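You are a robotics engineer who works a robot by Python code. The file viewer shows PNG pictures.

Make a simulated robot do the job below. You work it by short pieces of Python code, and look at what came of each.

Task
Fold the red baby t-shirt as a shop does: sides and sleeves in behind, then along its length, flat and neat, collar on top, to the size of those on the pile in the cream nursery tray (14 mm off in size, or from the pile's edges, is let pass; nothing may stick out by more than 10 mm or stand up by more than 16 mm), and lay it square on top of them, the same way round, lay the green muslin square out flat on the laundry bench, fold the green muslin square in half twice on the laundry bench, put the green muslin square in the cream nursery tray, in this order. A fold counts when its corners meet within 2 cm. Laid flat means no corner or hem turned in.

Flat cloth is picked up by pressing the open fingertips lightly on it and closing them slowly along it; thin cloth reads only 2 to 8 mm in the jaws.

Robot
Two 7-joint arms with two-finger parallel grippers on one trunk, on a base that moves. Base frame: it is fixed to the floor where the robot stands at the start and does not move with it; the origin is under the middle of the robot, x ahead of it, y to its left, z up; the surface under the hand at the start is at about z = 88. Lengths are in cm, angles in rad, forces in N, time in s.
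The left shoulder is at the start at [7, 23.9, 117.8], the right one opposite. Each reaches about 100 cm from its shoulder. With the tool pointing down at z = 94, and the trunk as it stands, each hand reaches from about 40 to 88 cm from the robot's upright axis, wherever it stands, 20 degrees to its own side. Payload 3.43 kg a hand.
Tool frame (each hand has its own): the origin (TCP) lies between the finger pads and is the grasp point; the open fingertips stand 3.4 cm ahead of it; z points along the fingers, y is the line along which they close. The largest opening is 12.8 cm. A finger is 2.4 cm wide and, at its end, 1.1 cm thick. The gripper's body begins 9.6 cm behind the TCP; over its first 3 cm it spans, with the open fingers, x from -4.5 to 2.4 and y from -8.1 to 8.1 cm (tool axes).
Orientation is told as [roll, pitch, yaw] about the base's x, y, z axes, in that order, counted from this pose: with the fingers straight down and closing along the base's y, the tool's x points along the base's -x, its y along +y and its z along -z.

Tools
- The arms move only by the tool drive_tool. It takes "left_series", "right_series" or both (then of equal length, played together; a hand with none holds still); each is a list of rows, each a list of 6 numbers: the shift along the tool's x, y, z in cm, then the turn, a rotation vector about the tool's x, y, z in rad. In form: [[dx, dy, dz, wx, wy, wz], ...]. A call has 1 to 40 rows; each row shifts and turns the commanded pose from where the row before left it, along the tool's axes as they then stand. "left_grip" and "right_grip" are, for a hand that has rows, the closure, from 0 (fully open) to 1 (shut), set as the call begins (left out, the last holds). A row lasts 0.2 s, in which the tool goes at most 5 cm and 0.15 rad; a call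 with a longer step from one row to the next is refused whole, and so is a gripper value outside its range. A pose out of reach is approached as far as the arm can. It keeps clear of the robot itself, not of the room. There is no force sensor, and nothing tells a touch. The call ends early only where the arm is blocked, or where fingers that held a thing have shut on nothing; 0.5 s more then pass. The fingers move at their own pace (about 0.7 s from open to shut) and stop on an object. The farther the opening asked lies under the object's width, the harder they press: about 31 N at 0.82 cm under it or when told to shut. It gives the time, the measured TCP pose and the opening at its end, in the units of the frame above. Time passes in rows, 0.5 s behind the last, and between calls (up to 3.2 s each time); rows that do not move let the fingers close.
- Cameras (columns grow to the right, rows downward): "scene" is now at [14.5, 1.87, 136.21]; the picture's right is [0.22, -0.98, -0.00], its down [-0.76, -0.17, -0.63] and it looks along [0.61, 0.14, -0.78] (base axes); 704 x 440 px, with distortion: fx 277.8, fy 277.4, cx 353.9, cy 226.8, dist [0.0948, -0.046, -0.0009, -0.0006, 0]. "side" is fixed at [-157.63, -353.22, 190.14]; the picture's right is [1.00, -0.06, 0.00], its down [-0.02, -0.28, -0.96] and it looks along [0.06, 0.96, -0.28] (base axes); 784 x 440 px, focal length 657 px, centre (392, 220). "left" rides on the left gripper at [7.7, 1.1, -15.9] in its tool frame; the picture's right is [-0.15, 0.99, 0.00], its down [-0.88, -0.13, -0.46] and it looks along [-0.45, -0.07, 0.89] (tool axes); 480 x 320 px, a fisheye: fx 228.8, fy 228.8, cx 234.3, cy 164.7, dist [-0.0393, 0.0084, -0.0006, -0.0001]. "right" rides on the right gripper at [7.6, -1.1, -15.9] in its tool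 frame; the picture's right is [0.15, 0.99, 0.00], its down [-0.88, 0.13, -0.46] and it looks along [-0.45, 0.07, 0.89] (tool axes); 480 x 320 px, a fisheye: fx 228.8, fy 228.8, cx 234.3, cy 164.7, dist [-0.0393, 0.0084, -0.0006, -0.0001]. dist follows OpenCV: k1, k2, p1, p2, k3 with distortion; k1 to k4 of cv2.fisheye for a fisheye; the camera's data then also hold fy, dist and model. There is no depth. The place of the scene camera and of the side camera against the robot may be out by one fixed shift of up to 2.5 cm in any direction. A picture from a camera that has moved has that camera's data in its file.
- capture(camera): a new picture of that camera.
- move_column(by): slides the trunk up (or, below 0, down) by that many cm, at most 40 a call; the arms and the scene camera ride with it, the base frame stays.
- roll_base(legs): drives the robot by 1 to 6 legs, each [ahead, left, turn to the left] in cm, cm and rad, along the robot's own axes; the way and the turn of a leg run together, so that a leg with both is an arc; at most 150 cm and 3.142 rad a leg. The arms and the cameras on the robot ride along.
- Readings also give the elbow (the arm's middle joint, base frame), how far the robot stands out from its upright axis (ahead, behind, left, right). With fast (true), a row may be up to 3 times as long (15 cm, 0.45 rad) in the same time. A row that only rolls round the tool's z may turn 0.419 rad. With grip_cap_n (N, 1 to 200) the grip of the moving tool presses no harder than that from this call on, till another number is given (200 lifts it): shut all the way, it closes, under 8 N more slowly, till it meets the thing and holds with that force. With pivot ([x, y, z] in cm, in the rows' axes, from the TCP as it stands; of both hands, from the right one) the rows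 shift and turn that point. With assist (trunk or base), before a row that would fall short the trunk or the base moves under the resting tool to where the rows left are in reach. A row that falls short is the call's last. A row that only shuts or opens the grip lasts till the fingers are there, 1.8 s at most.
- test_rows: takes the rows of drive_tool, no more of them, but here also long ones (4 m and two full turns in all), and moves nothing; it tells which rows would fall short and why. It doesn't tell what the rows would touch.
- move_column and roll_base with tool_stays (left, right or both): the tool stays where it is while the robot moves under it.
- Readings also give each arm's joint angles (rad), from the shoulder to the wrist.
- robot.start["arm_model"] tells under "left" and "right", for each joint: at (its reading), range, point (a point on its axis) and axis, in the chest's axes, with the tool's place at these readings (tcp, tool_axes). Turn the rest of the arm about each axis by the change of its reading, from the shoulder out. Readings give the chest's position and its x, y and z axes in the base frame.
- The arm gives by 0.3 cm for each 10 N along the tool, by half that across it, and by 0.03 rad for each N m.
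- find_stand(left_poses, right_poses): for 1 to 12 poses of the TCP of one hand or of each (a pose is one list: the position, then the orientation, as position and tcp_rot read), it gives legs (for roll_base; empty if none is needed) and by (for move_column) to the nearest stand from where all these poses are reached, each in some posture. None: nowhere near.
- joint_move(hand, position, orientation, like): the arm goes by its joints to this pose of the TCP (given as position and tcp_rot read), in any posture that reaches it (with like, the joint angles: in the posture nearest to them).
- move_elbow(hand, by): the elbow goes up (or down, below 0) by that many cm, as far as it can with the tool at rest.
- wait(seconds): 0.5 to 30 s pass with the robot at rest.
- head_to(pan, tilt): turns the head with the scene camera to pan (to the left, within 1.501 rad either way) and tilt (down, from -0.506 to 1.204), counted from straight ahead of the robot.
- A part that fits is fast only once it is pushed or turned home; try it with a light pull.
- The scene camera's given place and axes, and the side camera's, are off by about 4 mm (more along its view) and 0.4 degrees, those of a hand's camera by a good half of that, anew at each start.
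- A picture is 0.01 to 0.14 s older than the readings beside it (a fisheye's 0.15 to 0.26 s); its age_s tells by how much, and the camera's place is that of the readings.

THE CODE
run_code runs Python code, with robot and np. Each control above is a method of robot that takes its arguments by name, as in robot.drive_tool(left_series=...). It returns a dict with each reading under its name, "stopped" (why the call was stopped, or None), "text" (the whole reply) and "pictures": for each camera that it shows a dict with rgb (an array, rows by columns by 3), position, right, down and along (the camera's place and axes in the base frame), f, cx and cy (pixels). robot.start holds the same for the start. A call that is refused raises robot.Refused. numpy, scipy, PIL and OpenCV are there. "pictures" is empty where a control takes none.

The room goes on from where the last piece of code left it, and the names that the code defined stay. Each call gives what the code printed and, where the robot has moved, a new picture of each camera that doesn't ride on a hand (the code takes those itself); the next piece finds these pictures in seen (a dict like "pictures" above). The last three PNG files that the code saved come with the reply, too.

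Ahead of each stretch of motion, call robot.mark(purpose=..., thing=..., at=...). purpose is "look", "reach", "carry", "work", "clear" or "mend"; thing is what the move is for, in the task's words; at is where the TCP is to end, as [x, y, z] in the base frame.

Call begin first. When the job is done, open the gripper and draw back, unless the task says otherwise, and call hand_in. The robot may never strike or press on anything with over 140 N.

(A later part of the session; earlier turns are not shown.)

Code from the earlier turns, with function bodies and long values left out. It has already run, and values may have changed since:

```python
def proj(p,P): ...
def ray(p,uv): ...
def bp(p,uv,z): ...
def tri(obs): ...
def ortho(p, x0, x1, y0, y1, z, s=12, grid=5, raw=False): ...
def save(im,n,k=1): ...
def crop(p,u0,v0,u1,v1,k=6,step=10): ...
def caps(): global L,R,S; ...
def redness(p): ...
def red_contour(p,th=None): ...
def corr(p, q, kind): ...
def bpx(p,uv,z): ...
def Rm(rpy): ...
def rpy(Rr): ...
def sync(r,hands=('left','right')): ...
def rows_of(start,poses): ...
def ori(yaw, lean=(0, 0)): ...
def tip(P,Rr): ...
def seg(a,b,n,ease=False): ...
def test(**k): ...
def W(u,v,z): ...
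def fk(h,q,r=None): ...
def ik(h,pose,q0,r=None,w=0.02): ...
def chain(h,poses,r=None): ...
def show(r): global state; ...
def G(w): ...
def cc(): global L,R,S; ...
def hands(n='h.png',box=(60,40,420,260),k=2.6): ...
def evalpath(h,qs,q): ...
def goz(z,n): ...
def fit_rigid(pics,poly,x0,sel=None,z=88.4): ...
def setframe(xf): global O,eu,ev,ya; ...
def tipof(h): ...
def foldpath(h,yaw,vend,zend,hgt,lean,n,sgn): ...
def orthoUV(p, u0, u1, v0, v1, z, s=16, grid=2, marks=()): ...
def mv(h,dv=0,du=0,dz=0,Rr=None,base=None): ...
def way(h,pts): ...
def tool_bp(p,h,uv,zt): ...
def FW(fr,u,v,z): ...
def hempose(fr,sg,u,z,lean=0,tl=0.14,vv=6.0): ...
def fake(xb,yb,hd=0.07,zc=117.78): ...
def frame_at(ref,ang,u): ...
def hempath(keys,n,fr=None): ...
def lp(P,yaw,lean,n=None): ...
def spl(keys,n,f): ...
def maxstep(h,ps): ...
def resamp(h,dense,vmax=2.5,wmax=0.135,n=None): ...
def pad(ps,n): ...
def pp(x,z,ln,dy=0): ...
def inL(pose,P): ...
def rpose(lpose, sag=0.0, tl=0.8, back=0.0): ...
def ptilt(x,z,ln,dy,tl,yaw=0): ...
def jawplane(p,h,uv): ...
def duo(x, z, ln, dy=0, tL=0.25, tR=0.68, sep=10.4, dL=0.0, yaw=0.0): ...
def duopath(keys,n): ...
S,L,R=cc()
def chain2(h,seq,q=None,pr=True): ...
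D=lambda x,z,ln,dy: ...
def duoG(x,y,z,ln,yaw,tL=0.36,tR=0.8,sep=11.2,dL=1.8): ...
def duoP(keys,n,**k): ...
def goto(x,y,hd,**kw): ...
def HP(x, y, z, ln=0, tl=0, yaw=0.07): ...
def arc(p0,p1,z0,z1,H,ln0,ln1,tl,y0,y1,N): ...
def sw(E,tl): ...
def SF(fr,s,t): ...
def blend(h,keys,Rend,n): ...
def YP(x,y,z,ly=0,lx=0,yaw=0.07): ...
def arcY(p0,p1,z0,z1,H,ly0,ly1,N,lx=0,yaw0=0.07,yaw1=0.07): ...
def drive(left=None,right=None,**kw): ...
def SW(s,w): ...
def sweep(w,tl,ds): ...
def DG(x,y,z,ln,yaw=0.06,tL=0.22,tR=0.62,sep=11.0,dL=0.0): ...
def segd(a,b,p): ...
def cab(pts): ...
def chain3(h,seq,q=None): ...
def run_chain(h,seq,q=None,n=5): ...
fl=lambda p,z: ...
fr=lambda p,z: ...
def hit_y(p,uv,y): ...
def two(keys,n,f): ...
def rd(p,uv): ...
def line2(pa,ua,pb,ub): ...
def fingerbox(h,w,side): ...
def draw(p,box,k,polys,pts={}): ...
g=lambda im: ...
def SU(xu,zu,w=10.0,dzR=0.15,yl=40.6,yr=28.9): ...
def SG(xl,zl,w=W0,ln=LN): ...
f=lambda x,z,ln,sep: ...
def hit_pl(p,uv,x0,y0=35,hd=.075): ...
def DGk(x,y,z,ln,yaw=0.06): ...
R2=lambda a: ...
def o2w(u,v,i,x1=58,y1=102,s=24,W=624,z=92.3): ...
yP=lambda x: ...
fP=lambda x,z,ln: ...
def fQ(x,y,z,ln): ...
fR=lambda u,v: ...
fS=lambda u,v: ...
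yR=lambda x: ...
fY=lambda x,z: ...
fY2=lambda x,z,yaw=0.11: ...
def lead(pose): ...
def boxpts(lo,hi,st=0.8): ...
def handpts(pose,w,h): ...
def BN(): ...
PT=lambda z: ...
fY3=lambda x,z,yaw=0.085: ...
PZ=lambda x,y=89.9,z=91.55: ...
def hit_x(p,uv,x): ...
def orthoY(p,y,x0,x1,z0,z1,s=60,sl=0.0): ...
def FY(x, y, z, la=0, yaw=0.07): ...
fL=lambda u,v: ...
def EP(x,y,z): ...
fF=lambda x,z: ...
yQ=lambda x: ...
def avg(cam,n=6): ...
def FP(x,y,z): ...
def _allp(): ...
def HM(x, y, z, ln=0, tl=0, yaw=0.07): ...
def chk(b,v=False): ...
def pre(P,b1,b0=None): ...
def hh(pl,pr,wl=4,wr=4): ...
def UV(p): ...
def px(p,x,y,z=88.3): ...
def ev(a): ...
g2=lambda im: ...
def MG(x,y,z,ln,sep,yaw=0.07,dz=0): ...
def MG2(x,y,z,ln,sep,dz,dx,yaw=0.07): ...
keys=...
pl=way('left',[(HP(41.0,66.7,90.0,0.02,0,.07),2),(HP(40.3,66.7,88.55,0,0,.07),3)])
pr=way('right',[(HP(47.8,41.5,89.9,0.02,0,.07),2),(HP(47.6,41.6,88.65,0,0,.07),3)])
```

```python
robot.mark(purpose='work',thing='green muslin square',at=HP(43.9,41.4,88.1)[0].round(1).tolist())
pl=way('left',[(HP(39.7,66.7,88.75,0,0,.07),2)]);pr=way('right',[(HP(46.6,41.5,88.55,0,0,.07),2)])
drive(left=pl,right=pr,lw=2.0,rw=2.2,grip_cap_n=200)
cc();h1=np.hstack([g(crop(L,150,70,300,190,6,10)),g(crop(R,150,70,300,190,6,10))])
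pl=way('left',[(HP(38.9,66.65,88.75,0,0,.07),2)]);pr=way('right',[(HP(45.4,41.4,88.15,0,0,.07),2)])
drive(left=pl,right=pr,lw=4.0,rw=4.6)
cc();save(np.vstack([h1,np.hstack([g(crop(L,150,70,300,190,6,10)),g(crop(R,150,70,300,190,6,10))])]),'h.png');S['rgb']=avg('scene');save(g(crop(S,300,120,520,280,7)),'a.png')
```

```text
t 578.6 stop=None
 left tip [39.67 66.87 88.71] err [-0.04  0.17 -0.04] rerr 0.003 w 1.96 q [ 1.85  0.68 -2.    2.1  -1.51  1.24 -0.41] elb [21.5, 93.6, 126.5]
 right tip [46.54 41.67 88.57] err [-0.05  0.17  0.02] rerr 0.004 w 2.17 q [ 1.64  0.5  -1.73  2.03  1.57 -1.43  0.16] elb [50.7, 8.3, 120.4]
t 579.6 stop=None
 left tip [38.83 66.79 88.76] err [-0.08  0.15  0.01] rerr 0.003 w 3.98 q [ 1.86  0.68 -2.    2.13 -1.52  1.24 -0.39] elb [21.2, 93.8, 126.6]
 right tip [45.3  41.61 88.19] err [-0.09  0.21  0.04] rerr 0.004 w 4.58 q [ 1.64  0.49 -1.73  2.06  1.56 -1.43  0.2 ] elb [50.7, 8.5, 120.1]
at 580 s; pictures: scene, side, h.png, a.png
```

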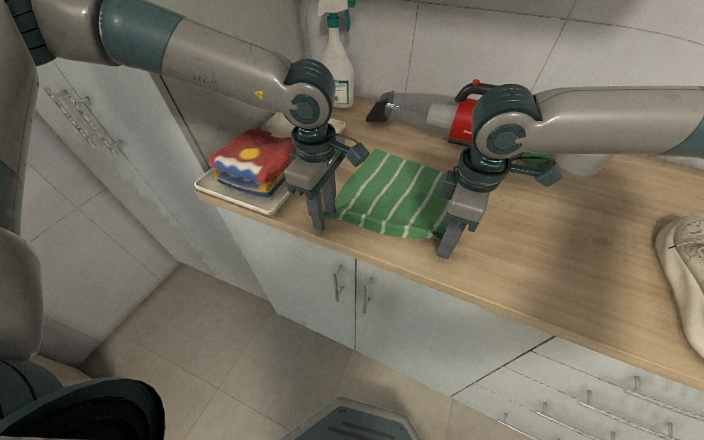

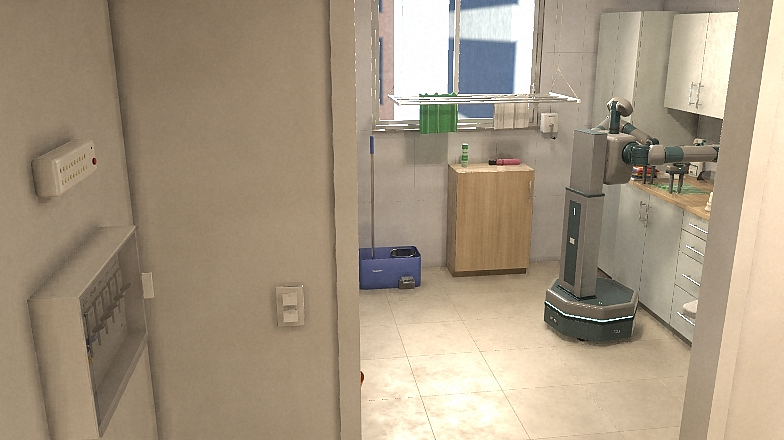

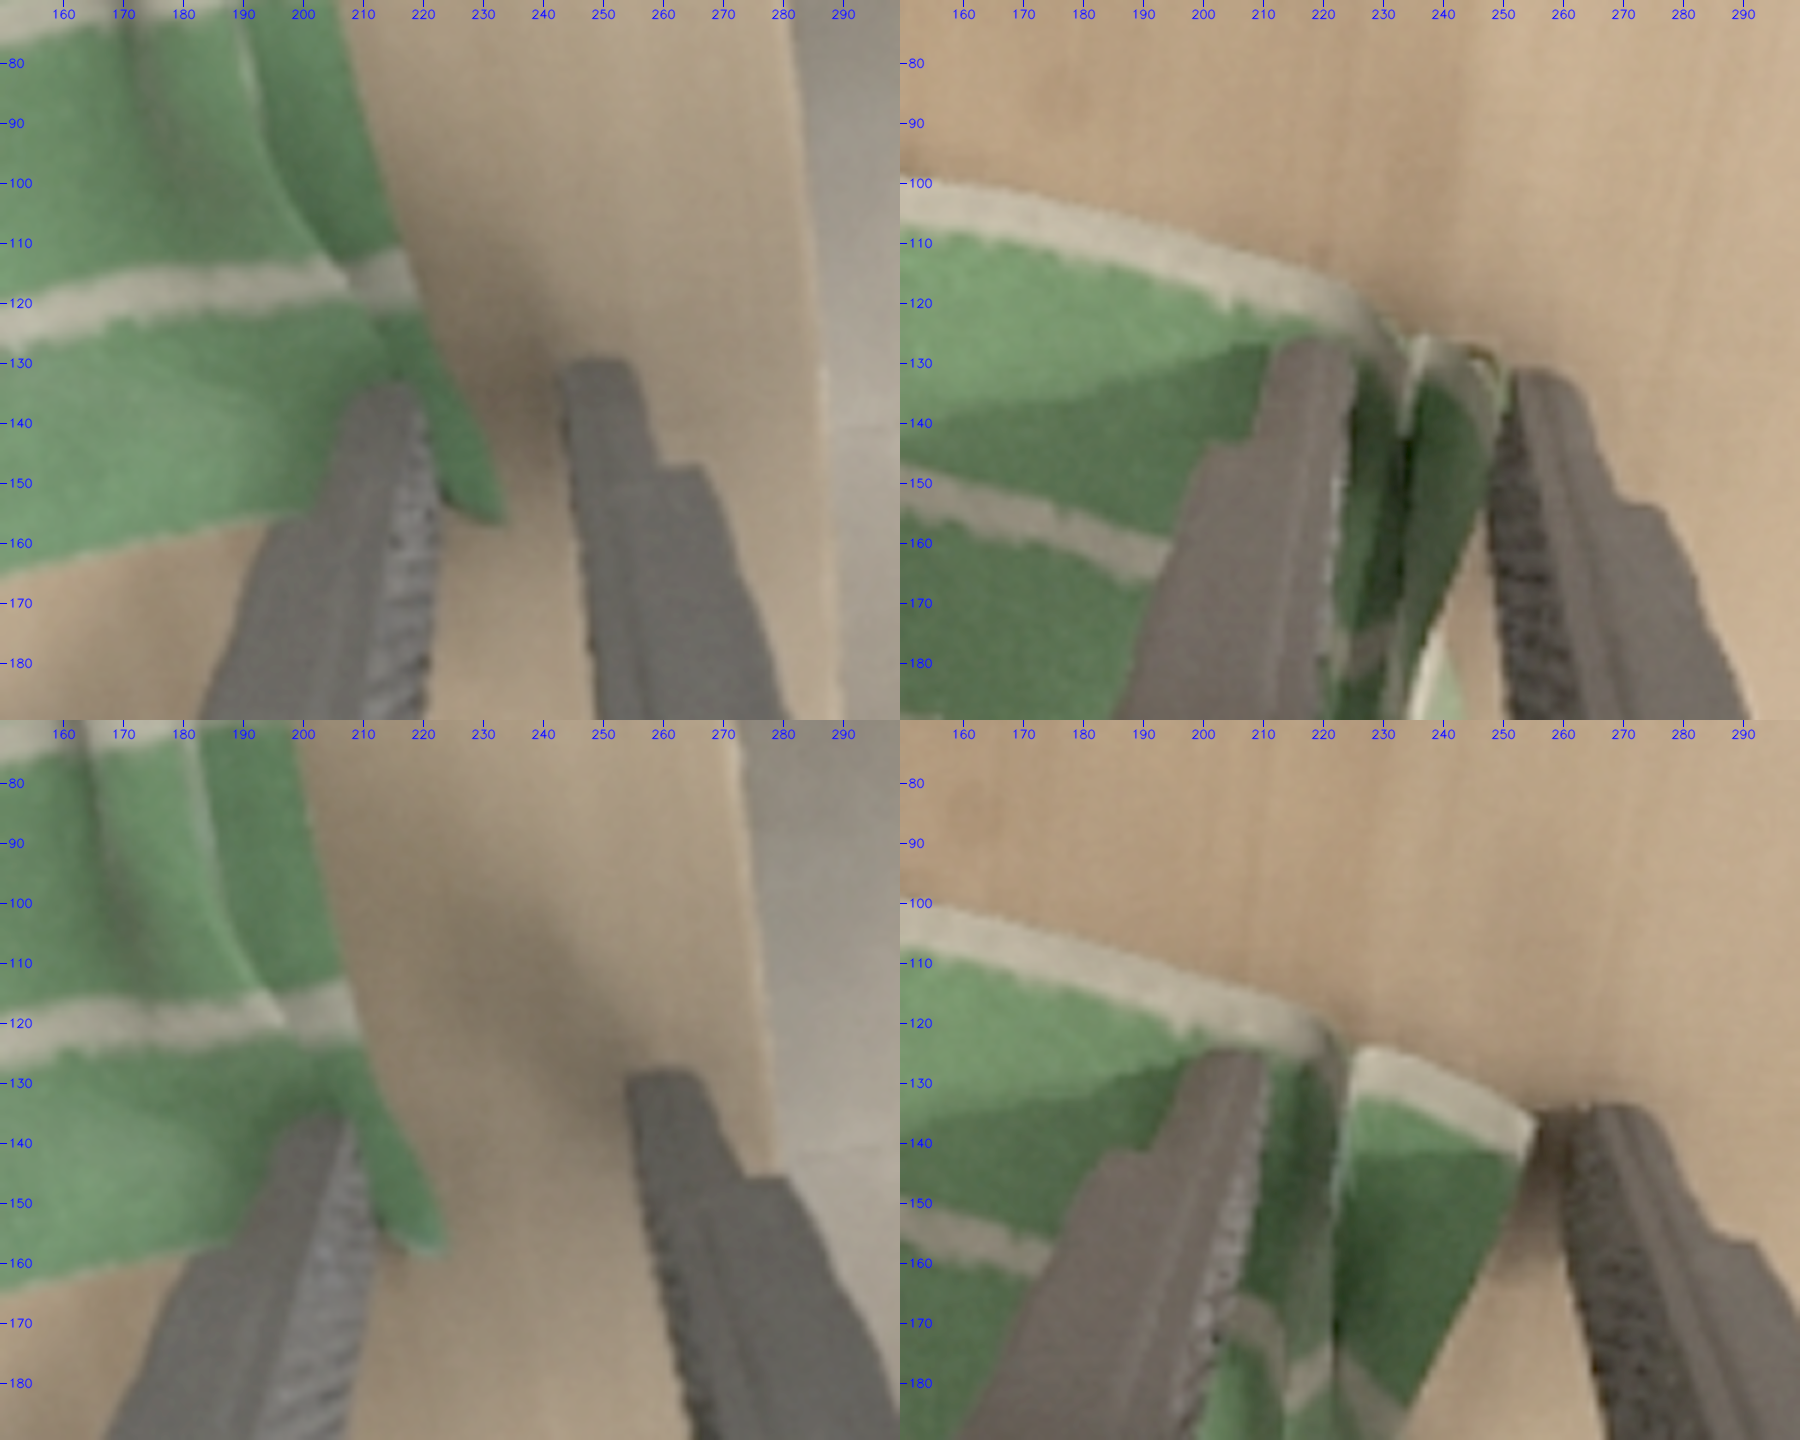

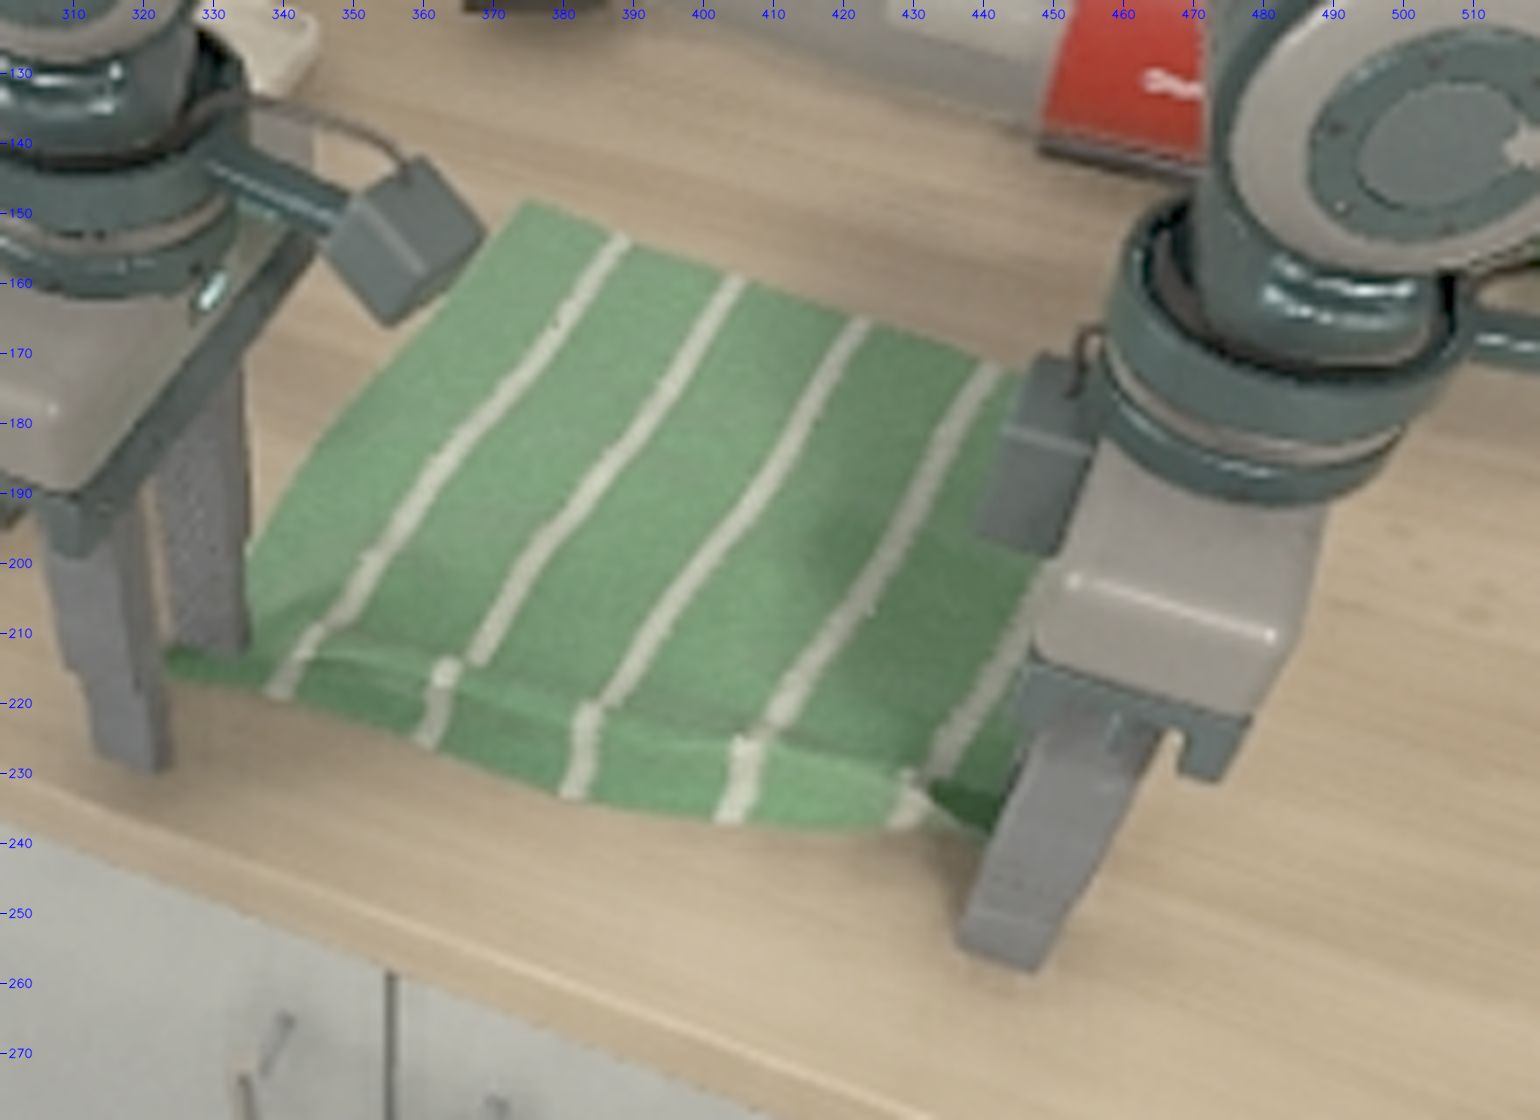

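```python
robot.mark(purpose='clear',thing='green muslin square',at=HP(45.0,41.4,93)[0].round(1).tolist())
pl=way('left',[(HP(39.0,66.6,90.2,0,0,.07),1),(HP(40.0,66.4,93,0,0,.07),2)]);pr=way('right',[(HP(45.4,41.4,89.8,0,0,.07),1),(HP(45.6,41.4,93,0,0,.07),2)])
drive(left=pl,right=pr)
cc();L['rgb']=avg('left');R['rgb']=avg('right');S['rgb']=avg('scene')
save(np.hstack([g(crop(L,130,0,290,180,6,10)),g(crop(R,140,50,300,230,6,10))]),'h.png');save(g(crop(S,300,120,520,280,7)),'a.png');save(g(ortho(S,34,76,32,74,88.2,s=22,grid=2)),'o.png')
```

```text
t 580.7 stop=None
 left tip [39.92 66.53 93.05] err [-0.09  0.14  0.05] rerr 0.003 w 3.98 q [ 1.92  0.67 -1.97  2.09 -1.42  1.29 -0.44] elb [20.9, 93.3, 129.1]
 right tip [45.48 41.49 92.98] err [-0.11  0.09 -0.02] rerr 0.004 w 4.58 q [ 1.7   0.5  -1.67  2.06  1.66 -1.48  0.18] elb [50.4, 8.0, 122.9]
at 581 s; pictures: scene, side, h.png, a.png, o.png
```

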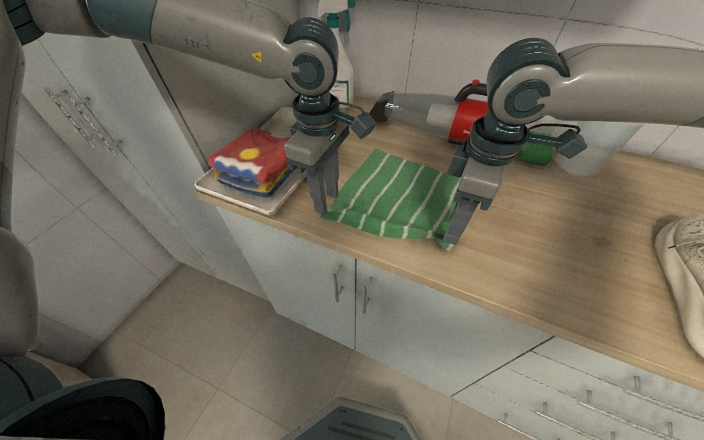

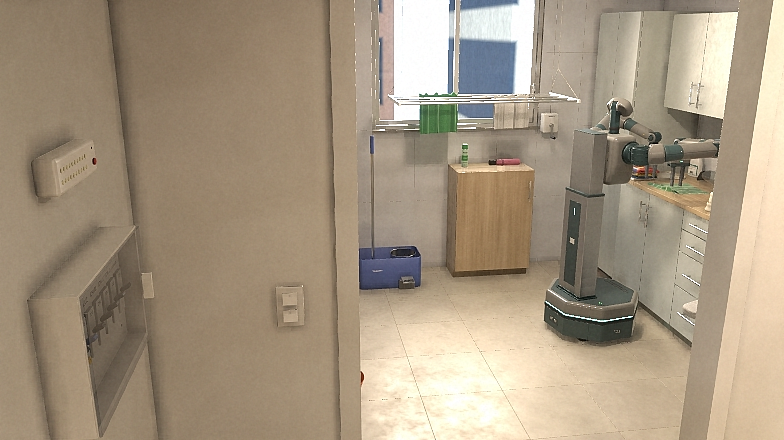

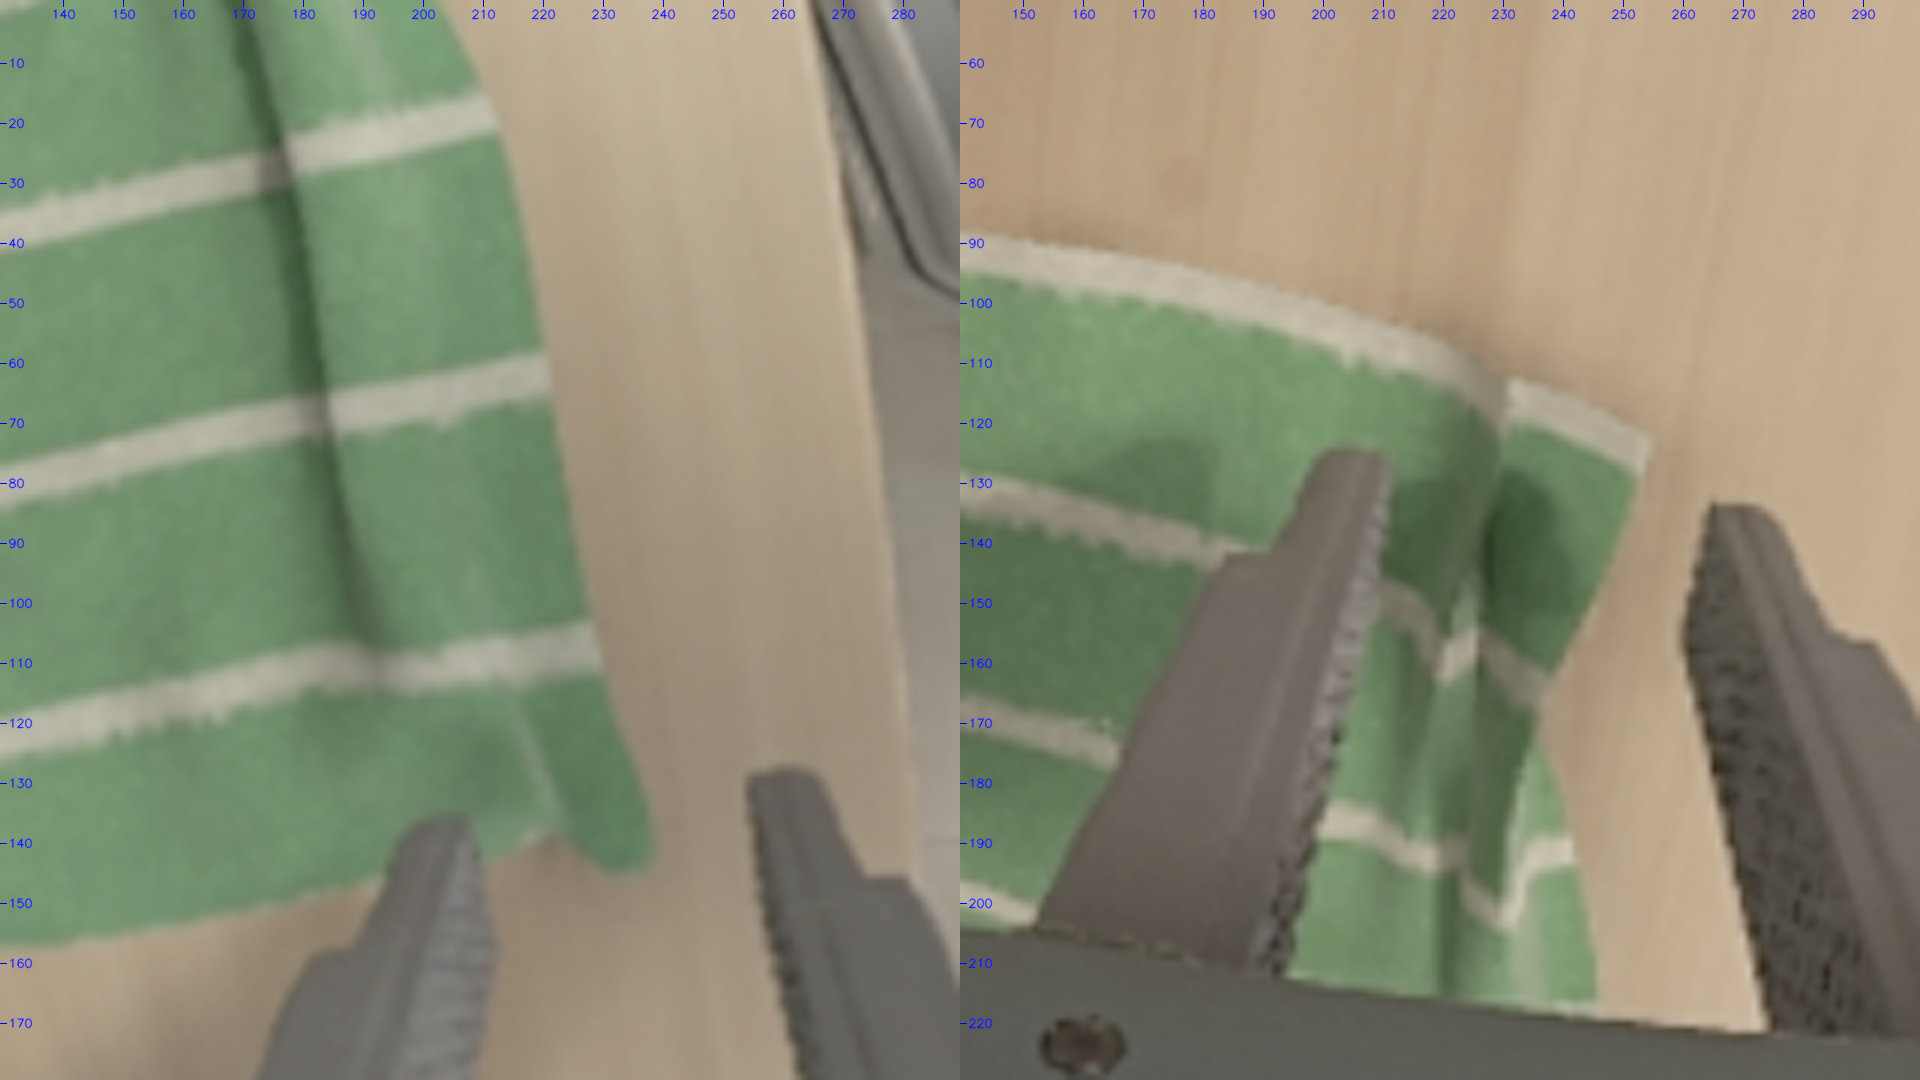

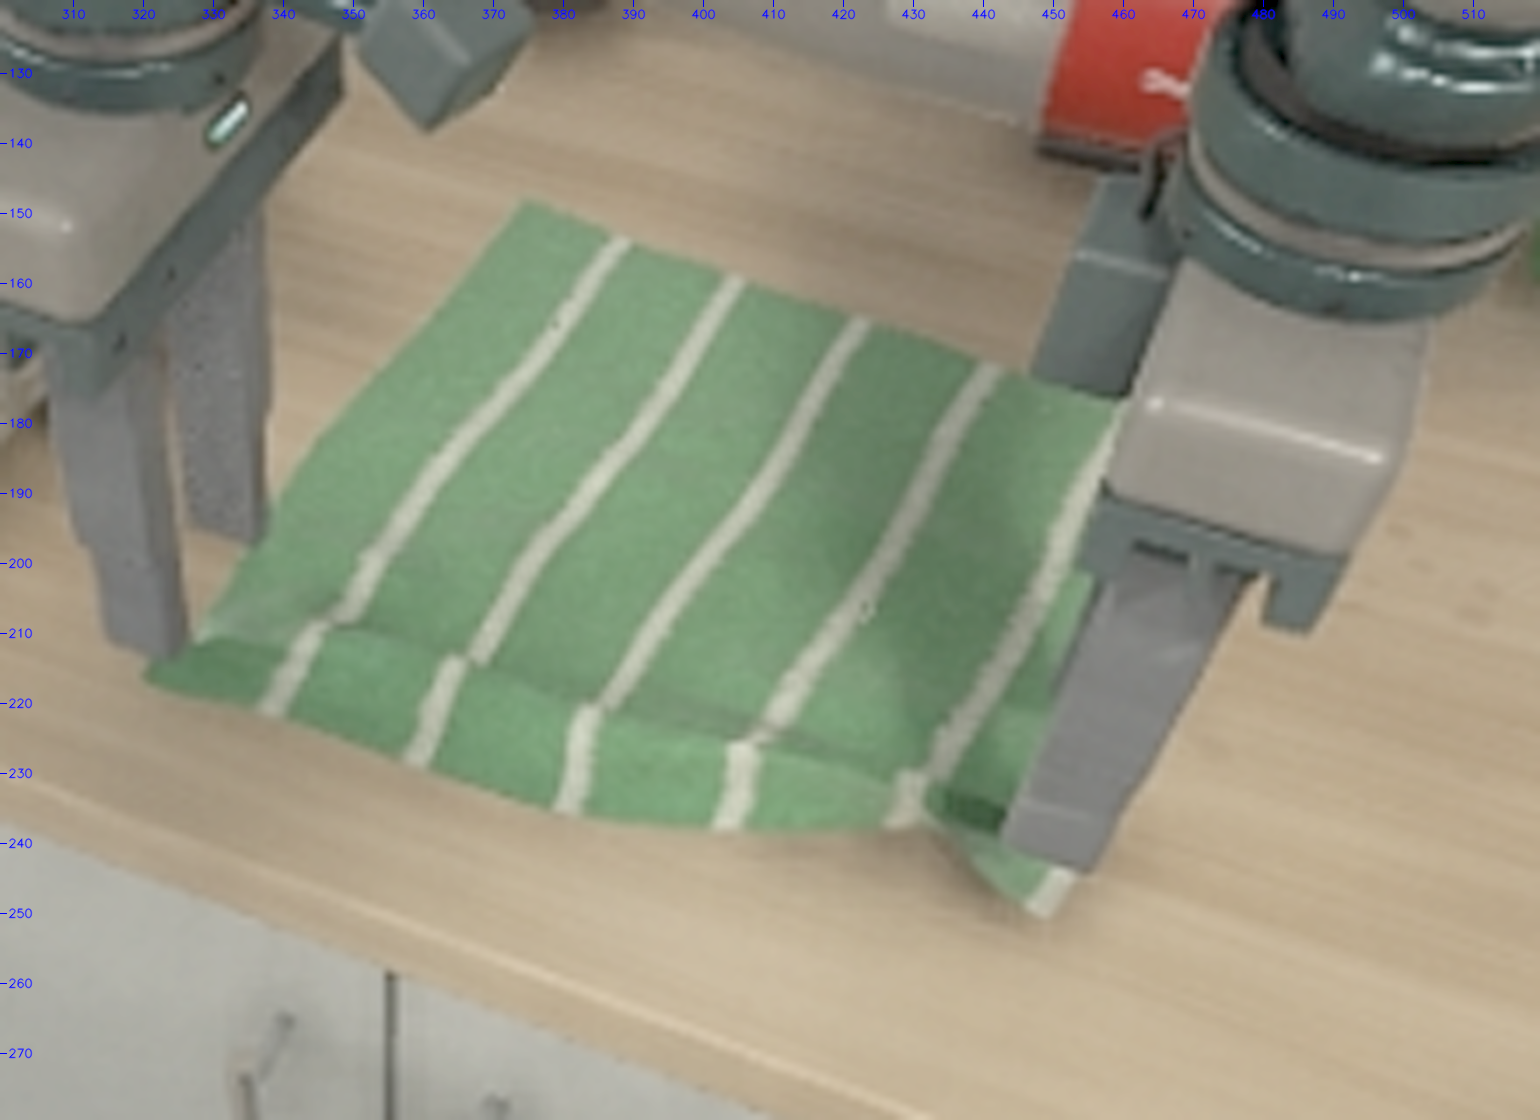

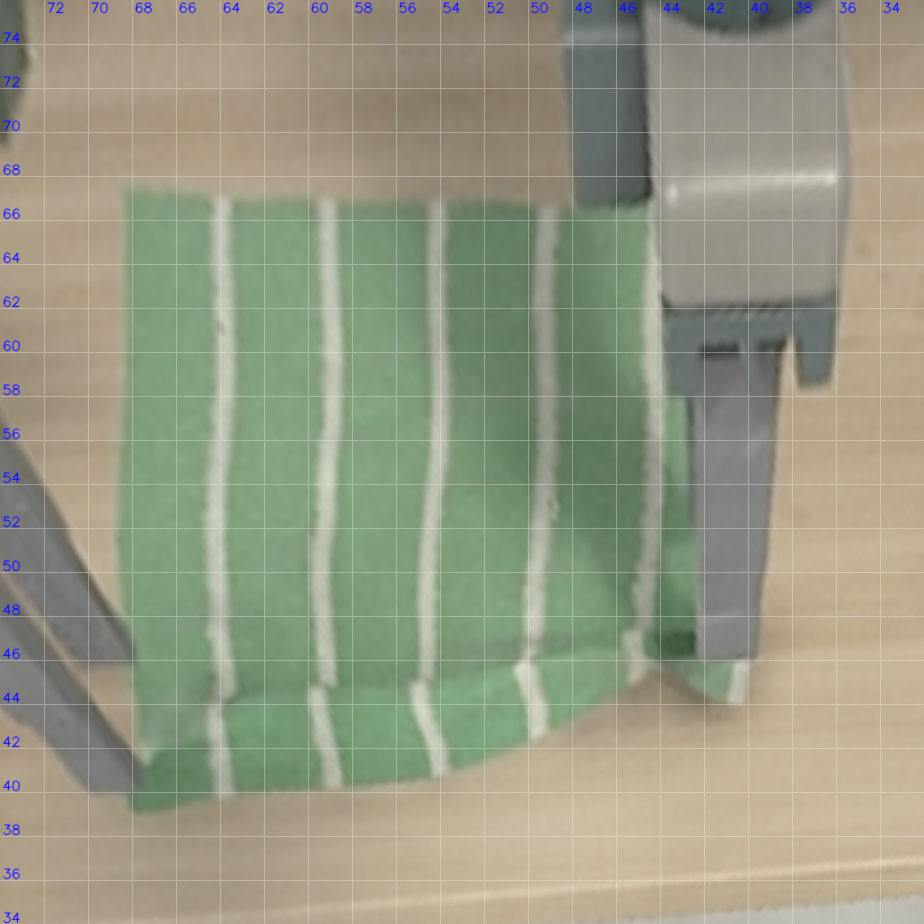

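```python
print('NR',tri([(R,(254.5,122)),(S,(449,250.5))]))
print('stripe2 hem',tri([(R,(237.5,164)),(S,(428.5,237.5))]))
print('NL',tri([(L,(238,144)),(S,(320.3,216.5))]))
print(bp(R,(231,113),89.3),bp(R,(254.5,122),88.2),bp(R,(220,107),89),bp(R,(170,91),88.3))
save(np.hstack([g(ortho(L,36,56,52,72,88.3,s=42,grid=1)),g(ortho(R,36,56,36,56,88.3,s=42,grid=1))]),'a.png')
save(g(ortho(R,36,74,34,60,88.15,s=24,grid=2)),'b.png')
```

```text
NR (array([43.75, 40.35, 88.64]), [array([ 0.3, -0.5]), array([-0.2, -0.2])])
stripe2 hem (array([44.41, 45.09, 89.42]), [array([ 1.4, -2. ]), array([-0.8, -1.2])])
NL (array([39.52, 68.47, 87.66]), [array([-0.5, -1.8]), array([-0.9, -0.4])])
[[46.48 39.83 89.3 ]] [[43.7  40.53 88.2 ]] [[47.72 39.51 89.  ]] [[53.42 38.93 88.3 ]]
at 581 s; pictures: a.png, b.png
```

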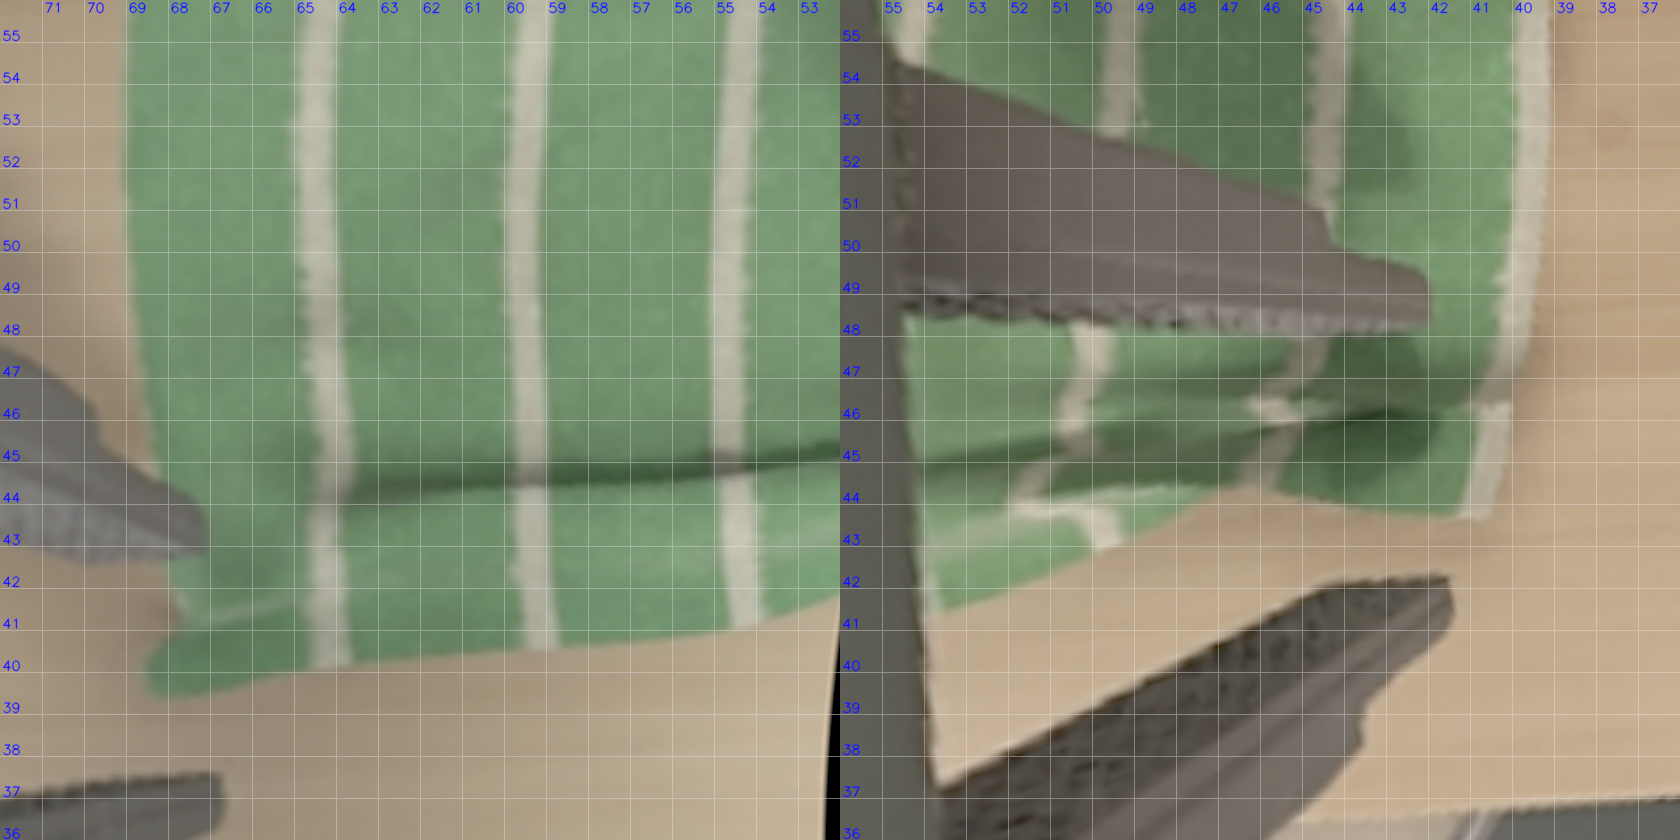

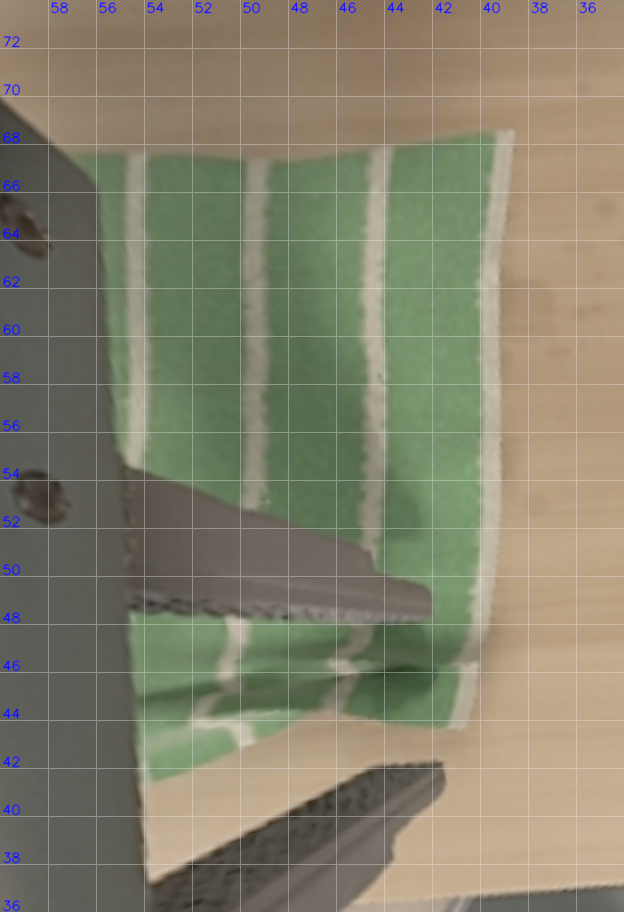

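```python
robot.mark(purpose='work',thing='green muslin square',at=HP(47.2,41.7,88,0,0,.03)[0].round(1).tolist())
pl=way('left',[(HP(43.0,66.6,91.0,0,0,.03),2),(HP(43.0,66.6,89.0,0,0,.03),2),(HP(43.0,66.6,87.97,0,0,.03),2)])
pr=way('right',[(HP(47.2,41.6,91.5,0,0,.03),2),(HP(47.2,41.6,89.3,0,0,.03),2),(HP(47.2,41.6,87.95,0,0,.03),2)])
drive(left=pl,right=pr,lw=4.8)
cc();save(np.hstack([g(crop(L,150,40,300,190,6,10)),g(crop(R,150,70,300,220,6,10))]),'h.png');save(g(crop(S,300,120,520,280,7)),'a.png')
```

```text
t 582.5 stop=None
 left tip [42.96 66.71 88.17] err [-0.04  0.12  0.2 ] rerr 0.004 w 4.77 q [ 1.83  0.63 -1.99  1.99 -1.49  1.25 -0.51] elb [23.2, 92.3, 125.8]
 right tip [47.12 41.75 88.16] err [-0.07  0.14  0.21] rerr 0.004 w 4.58 q [ 1.64  0.5  -1.74  2.01  1.57 -1.42  0.19] elb [50.7, 8.3, 120.2]
at 583 s; pictures: scene, side, h.png, a.png
```

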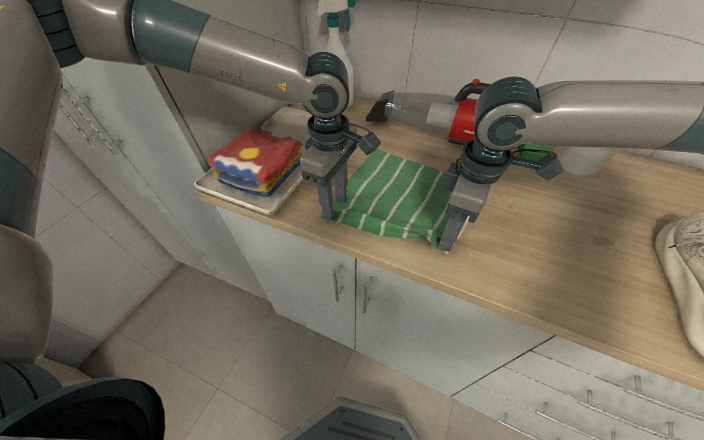

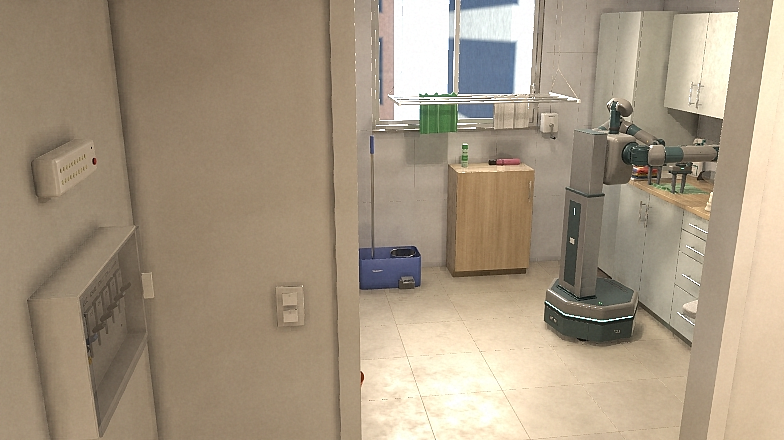

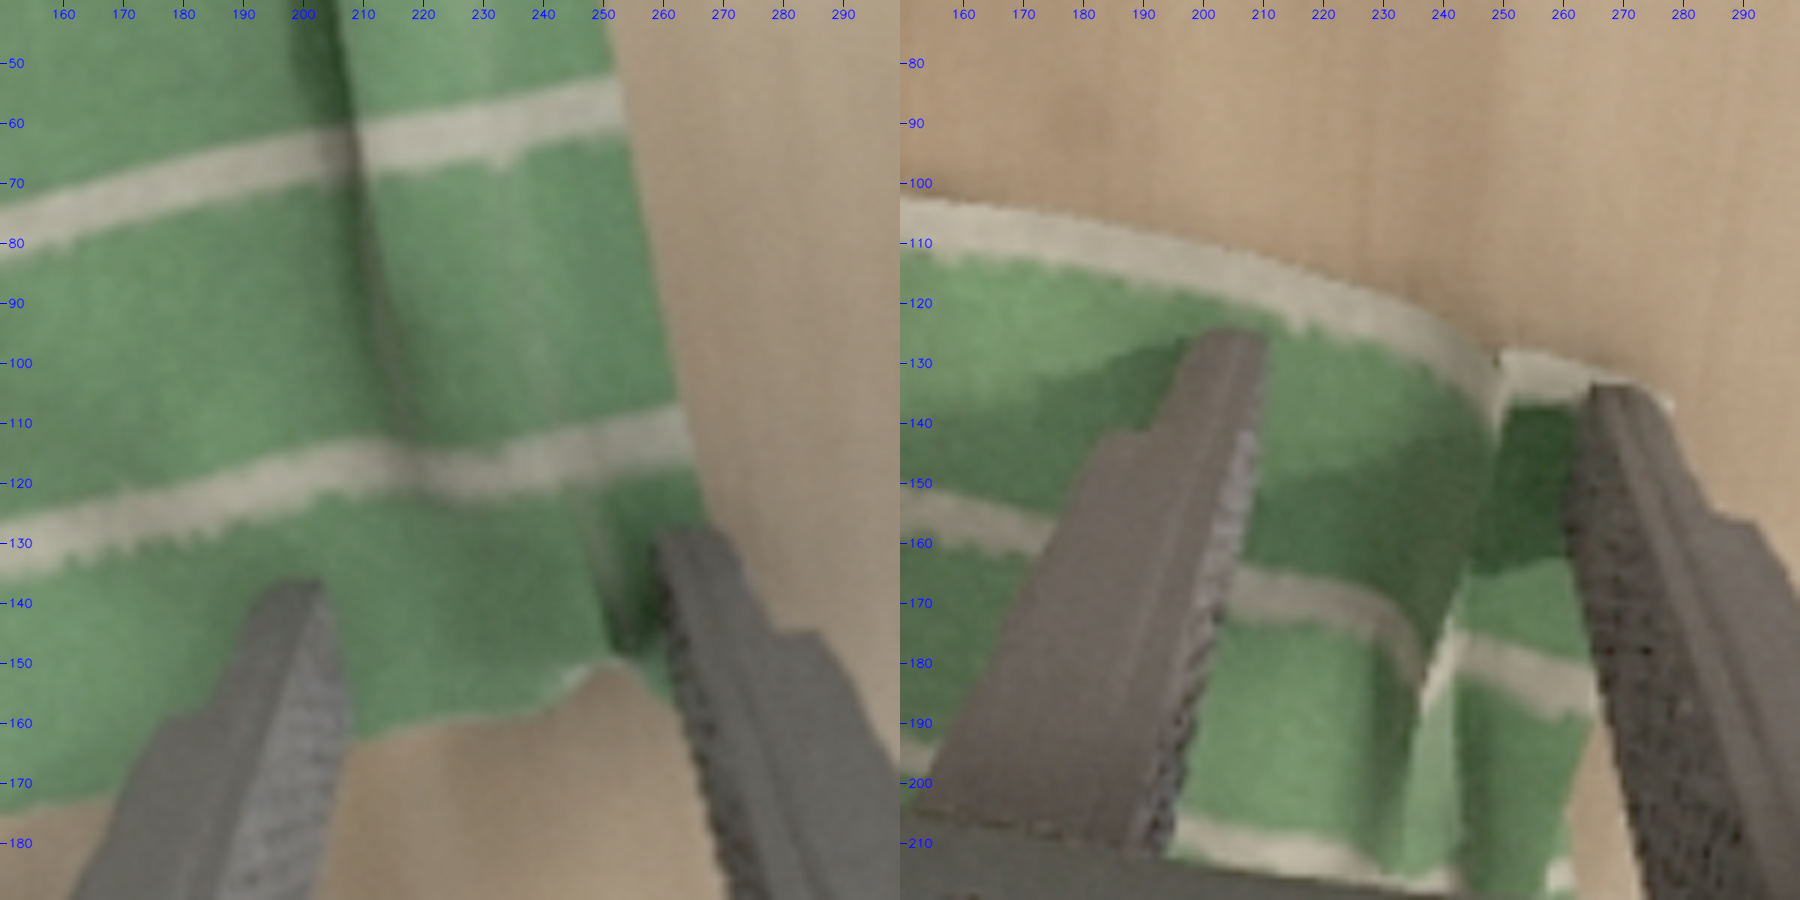

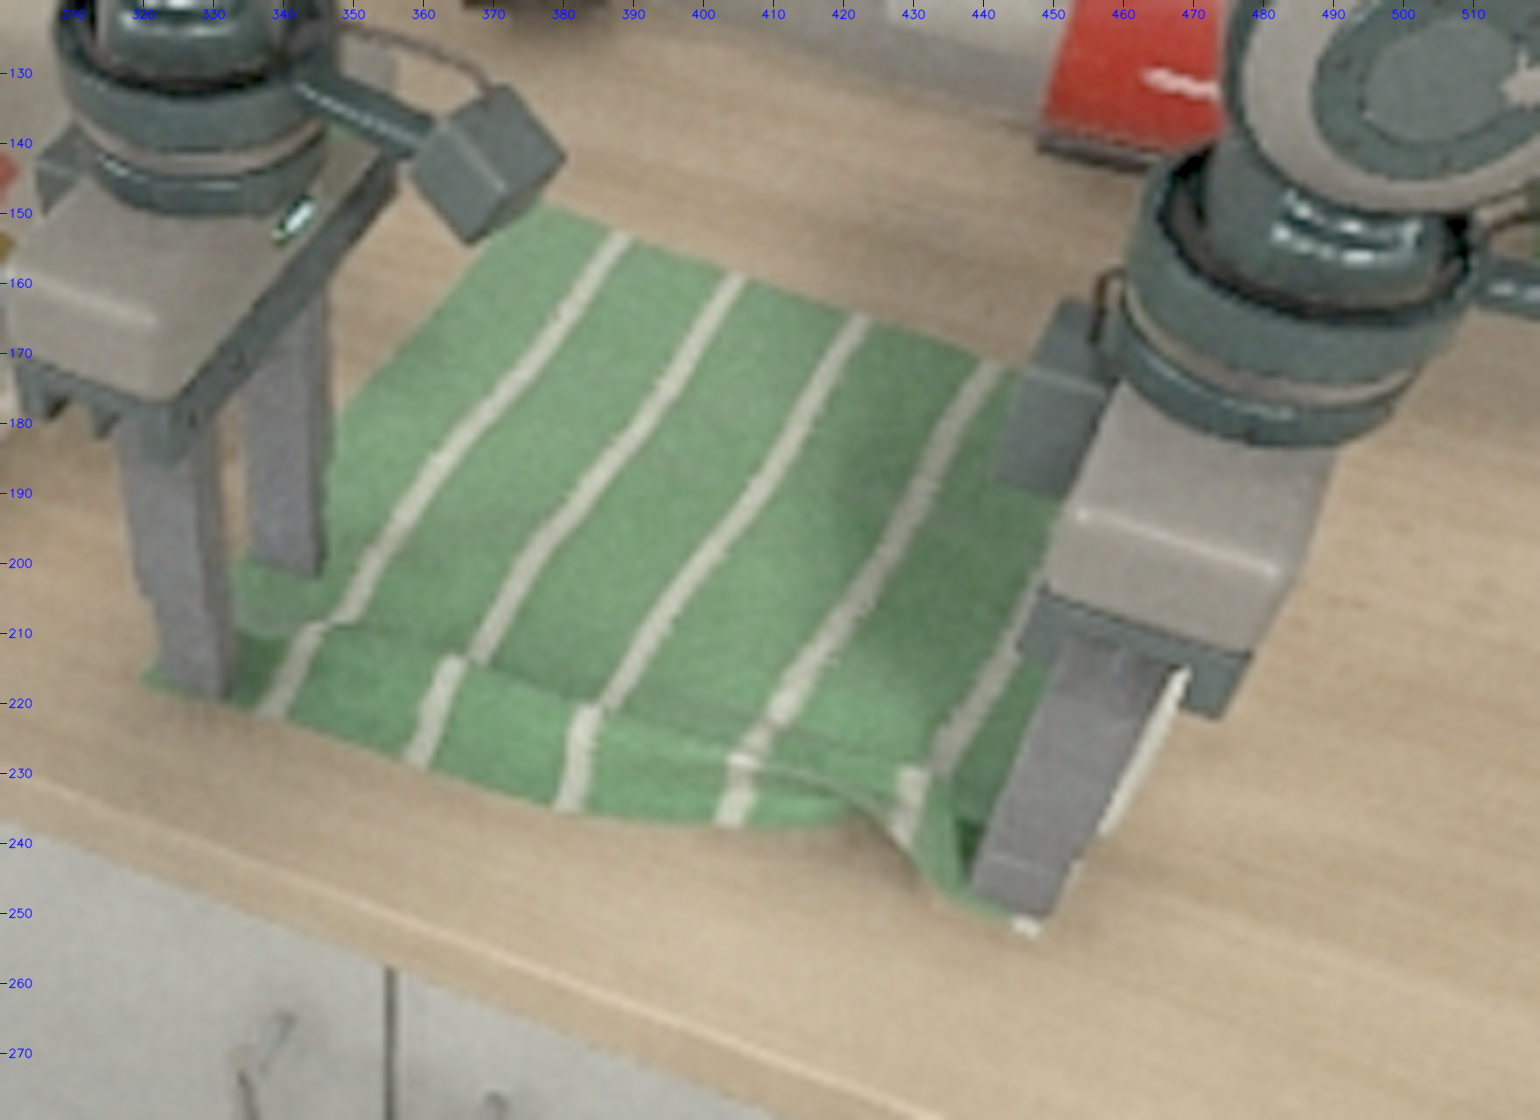

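```python
robot.mark(purpose='work',thing='green muslin square',at=HP(45.0,41.2,88,0,0,.03)[0].round(1).tolist())
drive(left=way('left',[(HP(42.6,66.7,87.97,0,0,.03),2)]),right=way('right',[(HP(46.1,41.3,87.95,0,0,.03),2)]),lw=5.8,rw=7.2)
cc();h1=np.hstack([g(crop(L,150,60,320,200,5,10)),g(crop(R,150,70,320,210,5,10))])
drive(left=way('left',[(HP(42.2,66.8,87.97,0,0,.03),2)]),right=way('right',[(HP(45.0,41.0,87.95,0,0,.03),2)]),lw=6.7,rw=9.6)
cc();save(np.vstack([h1,np.hstack([g(crop(L,150,60,320,200,5,10)),g(crop(R,150,70,320,210,5,10))])]),'h.png');save(g(crop(S,300,120,520,280,7)),'a.png')
```

```text
t 583.4 stop=None
 left tip [42.58 66.78 88.17] err [-0.03  0.09  0.2 ] rerr 0.006 w 5.78 q [ 1.83  0.64 -1.99  2.   -1.49  1.25 -0.5 ] elb [22.9, 92.6, 125.8]
 right tip [46.09 41.48 88.16] err [0.01 0.17 0.21] rerr 0.006 w 7.15 q [ 1.64  0.5  -1.73  2.05  1.57 -1.43  0.22] elb [50.7, 8.2, 120.2]
t 584.3 stop=None
 left tip [42.23 66.89 88.17] err [0.02 0.1  0.2 ] rerr 0.006 w 6.63 q [ 1.84  0.64 -2.    2.01 -1.49  1.23 -0.5 ] elb [22.7, 92.6, 126.2]
 right tip [44.96 41.15 88.15] err [-0.02  0.14  0.2 ] rerr 0.007 w 9.51 q [ 1.64  0.51 -1.74  2.08  1.56 -1.42  0.25] elb [50.7, 8.0, 120.2]
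at 584 s; pictures: scene, side, h.png, a.png
```

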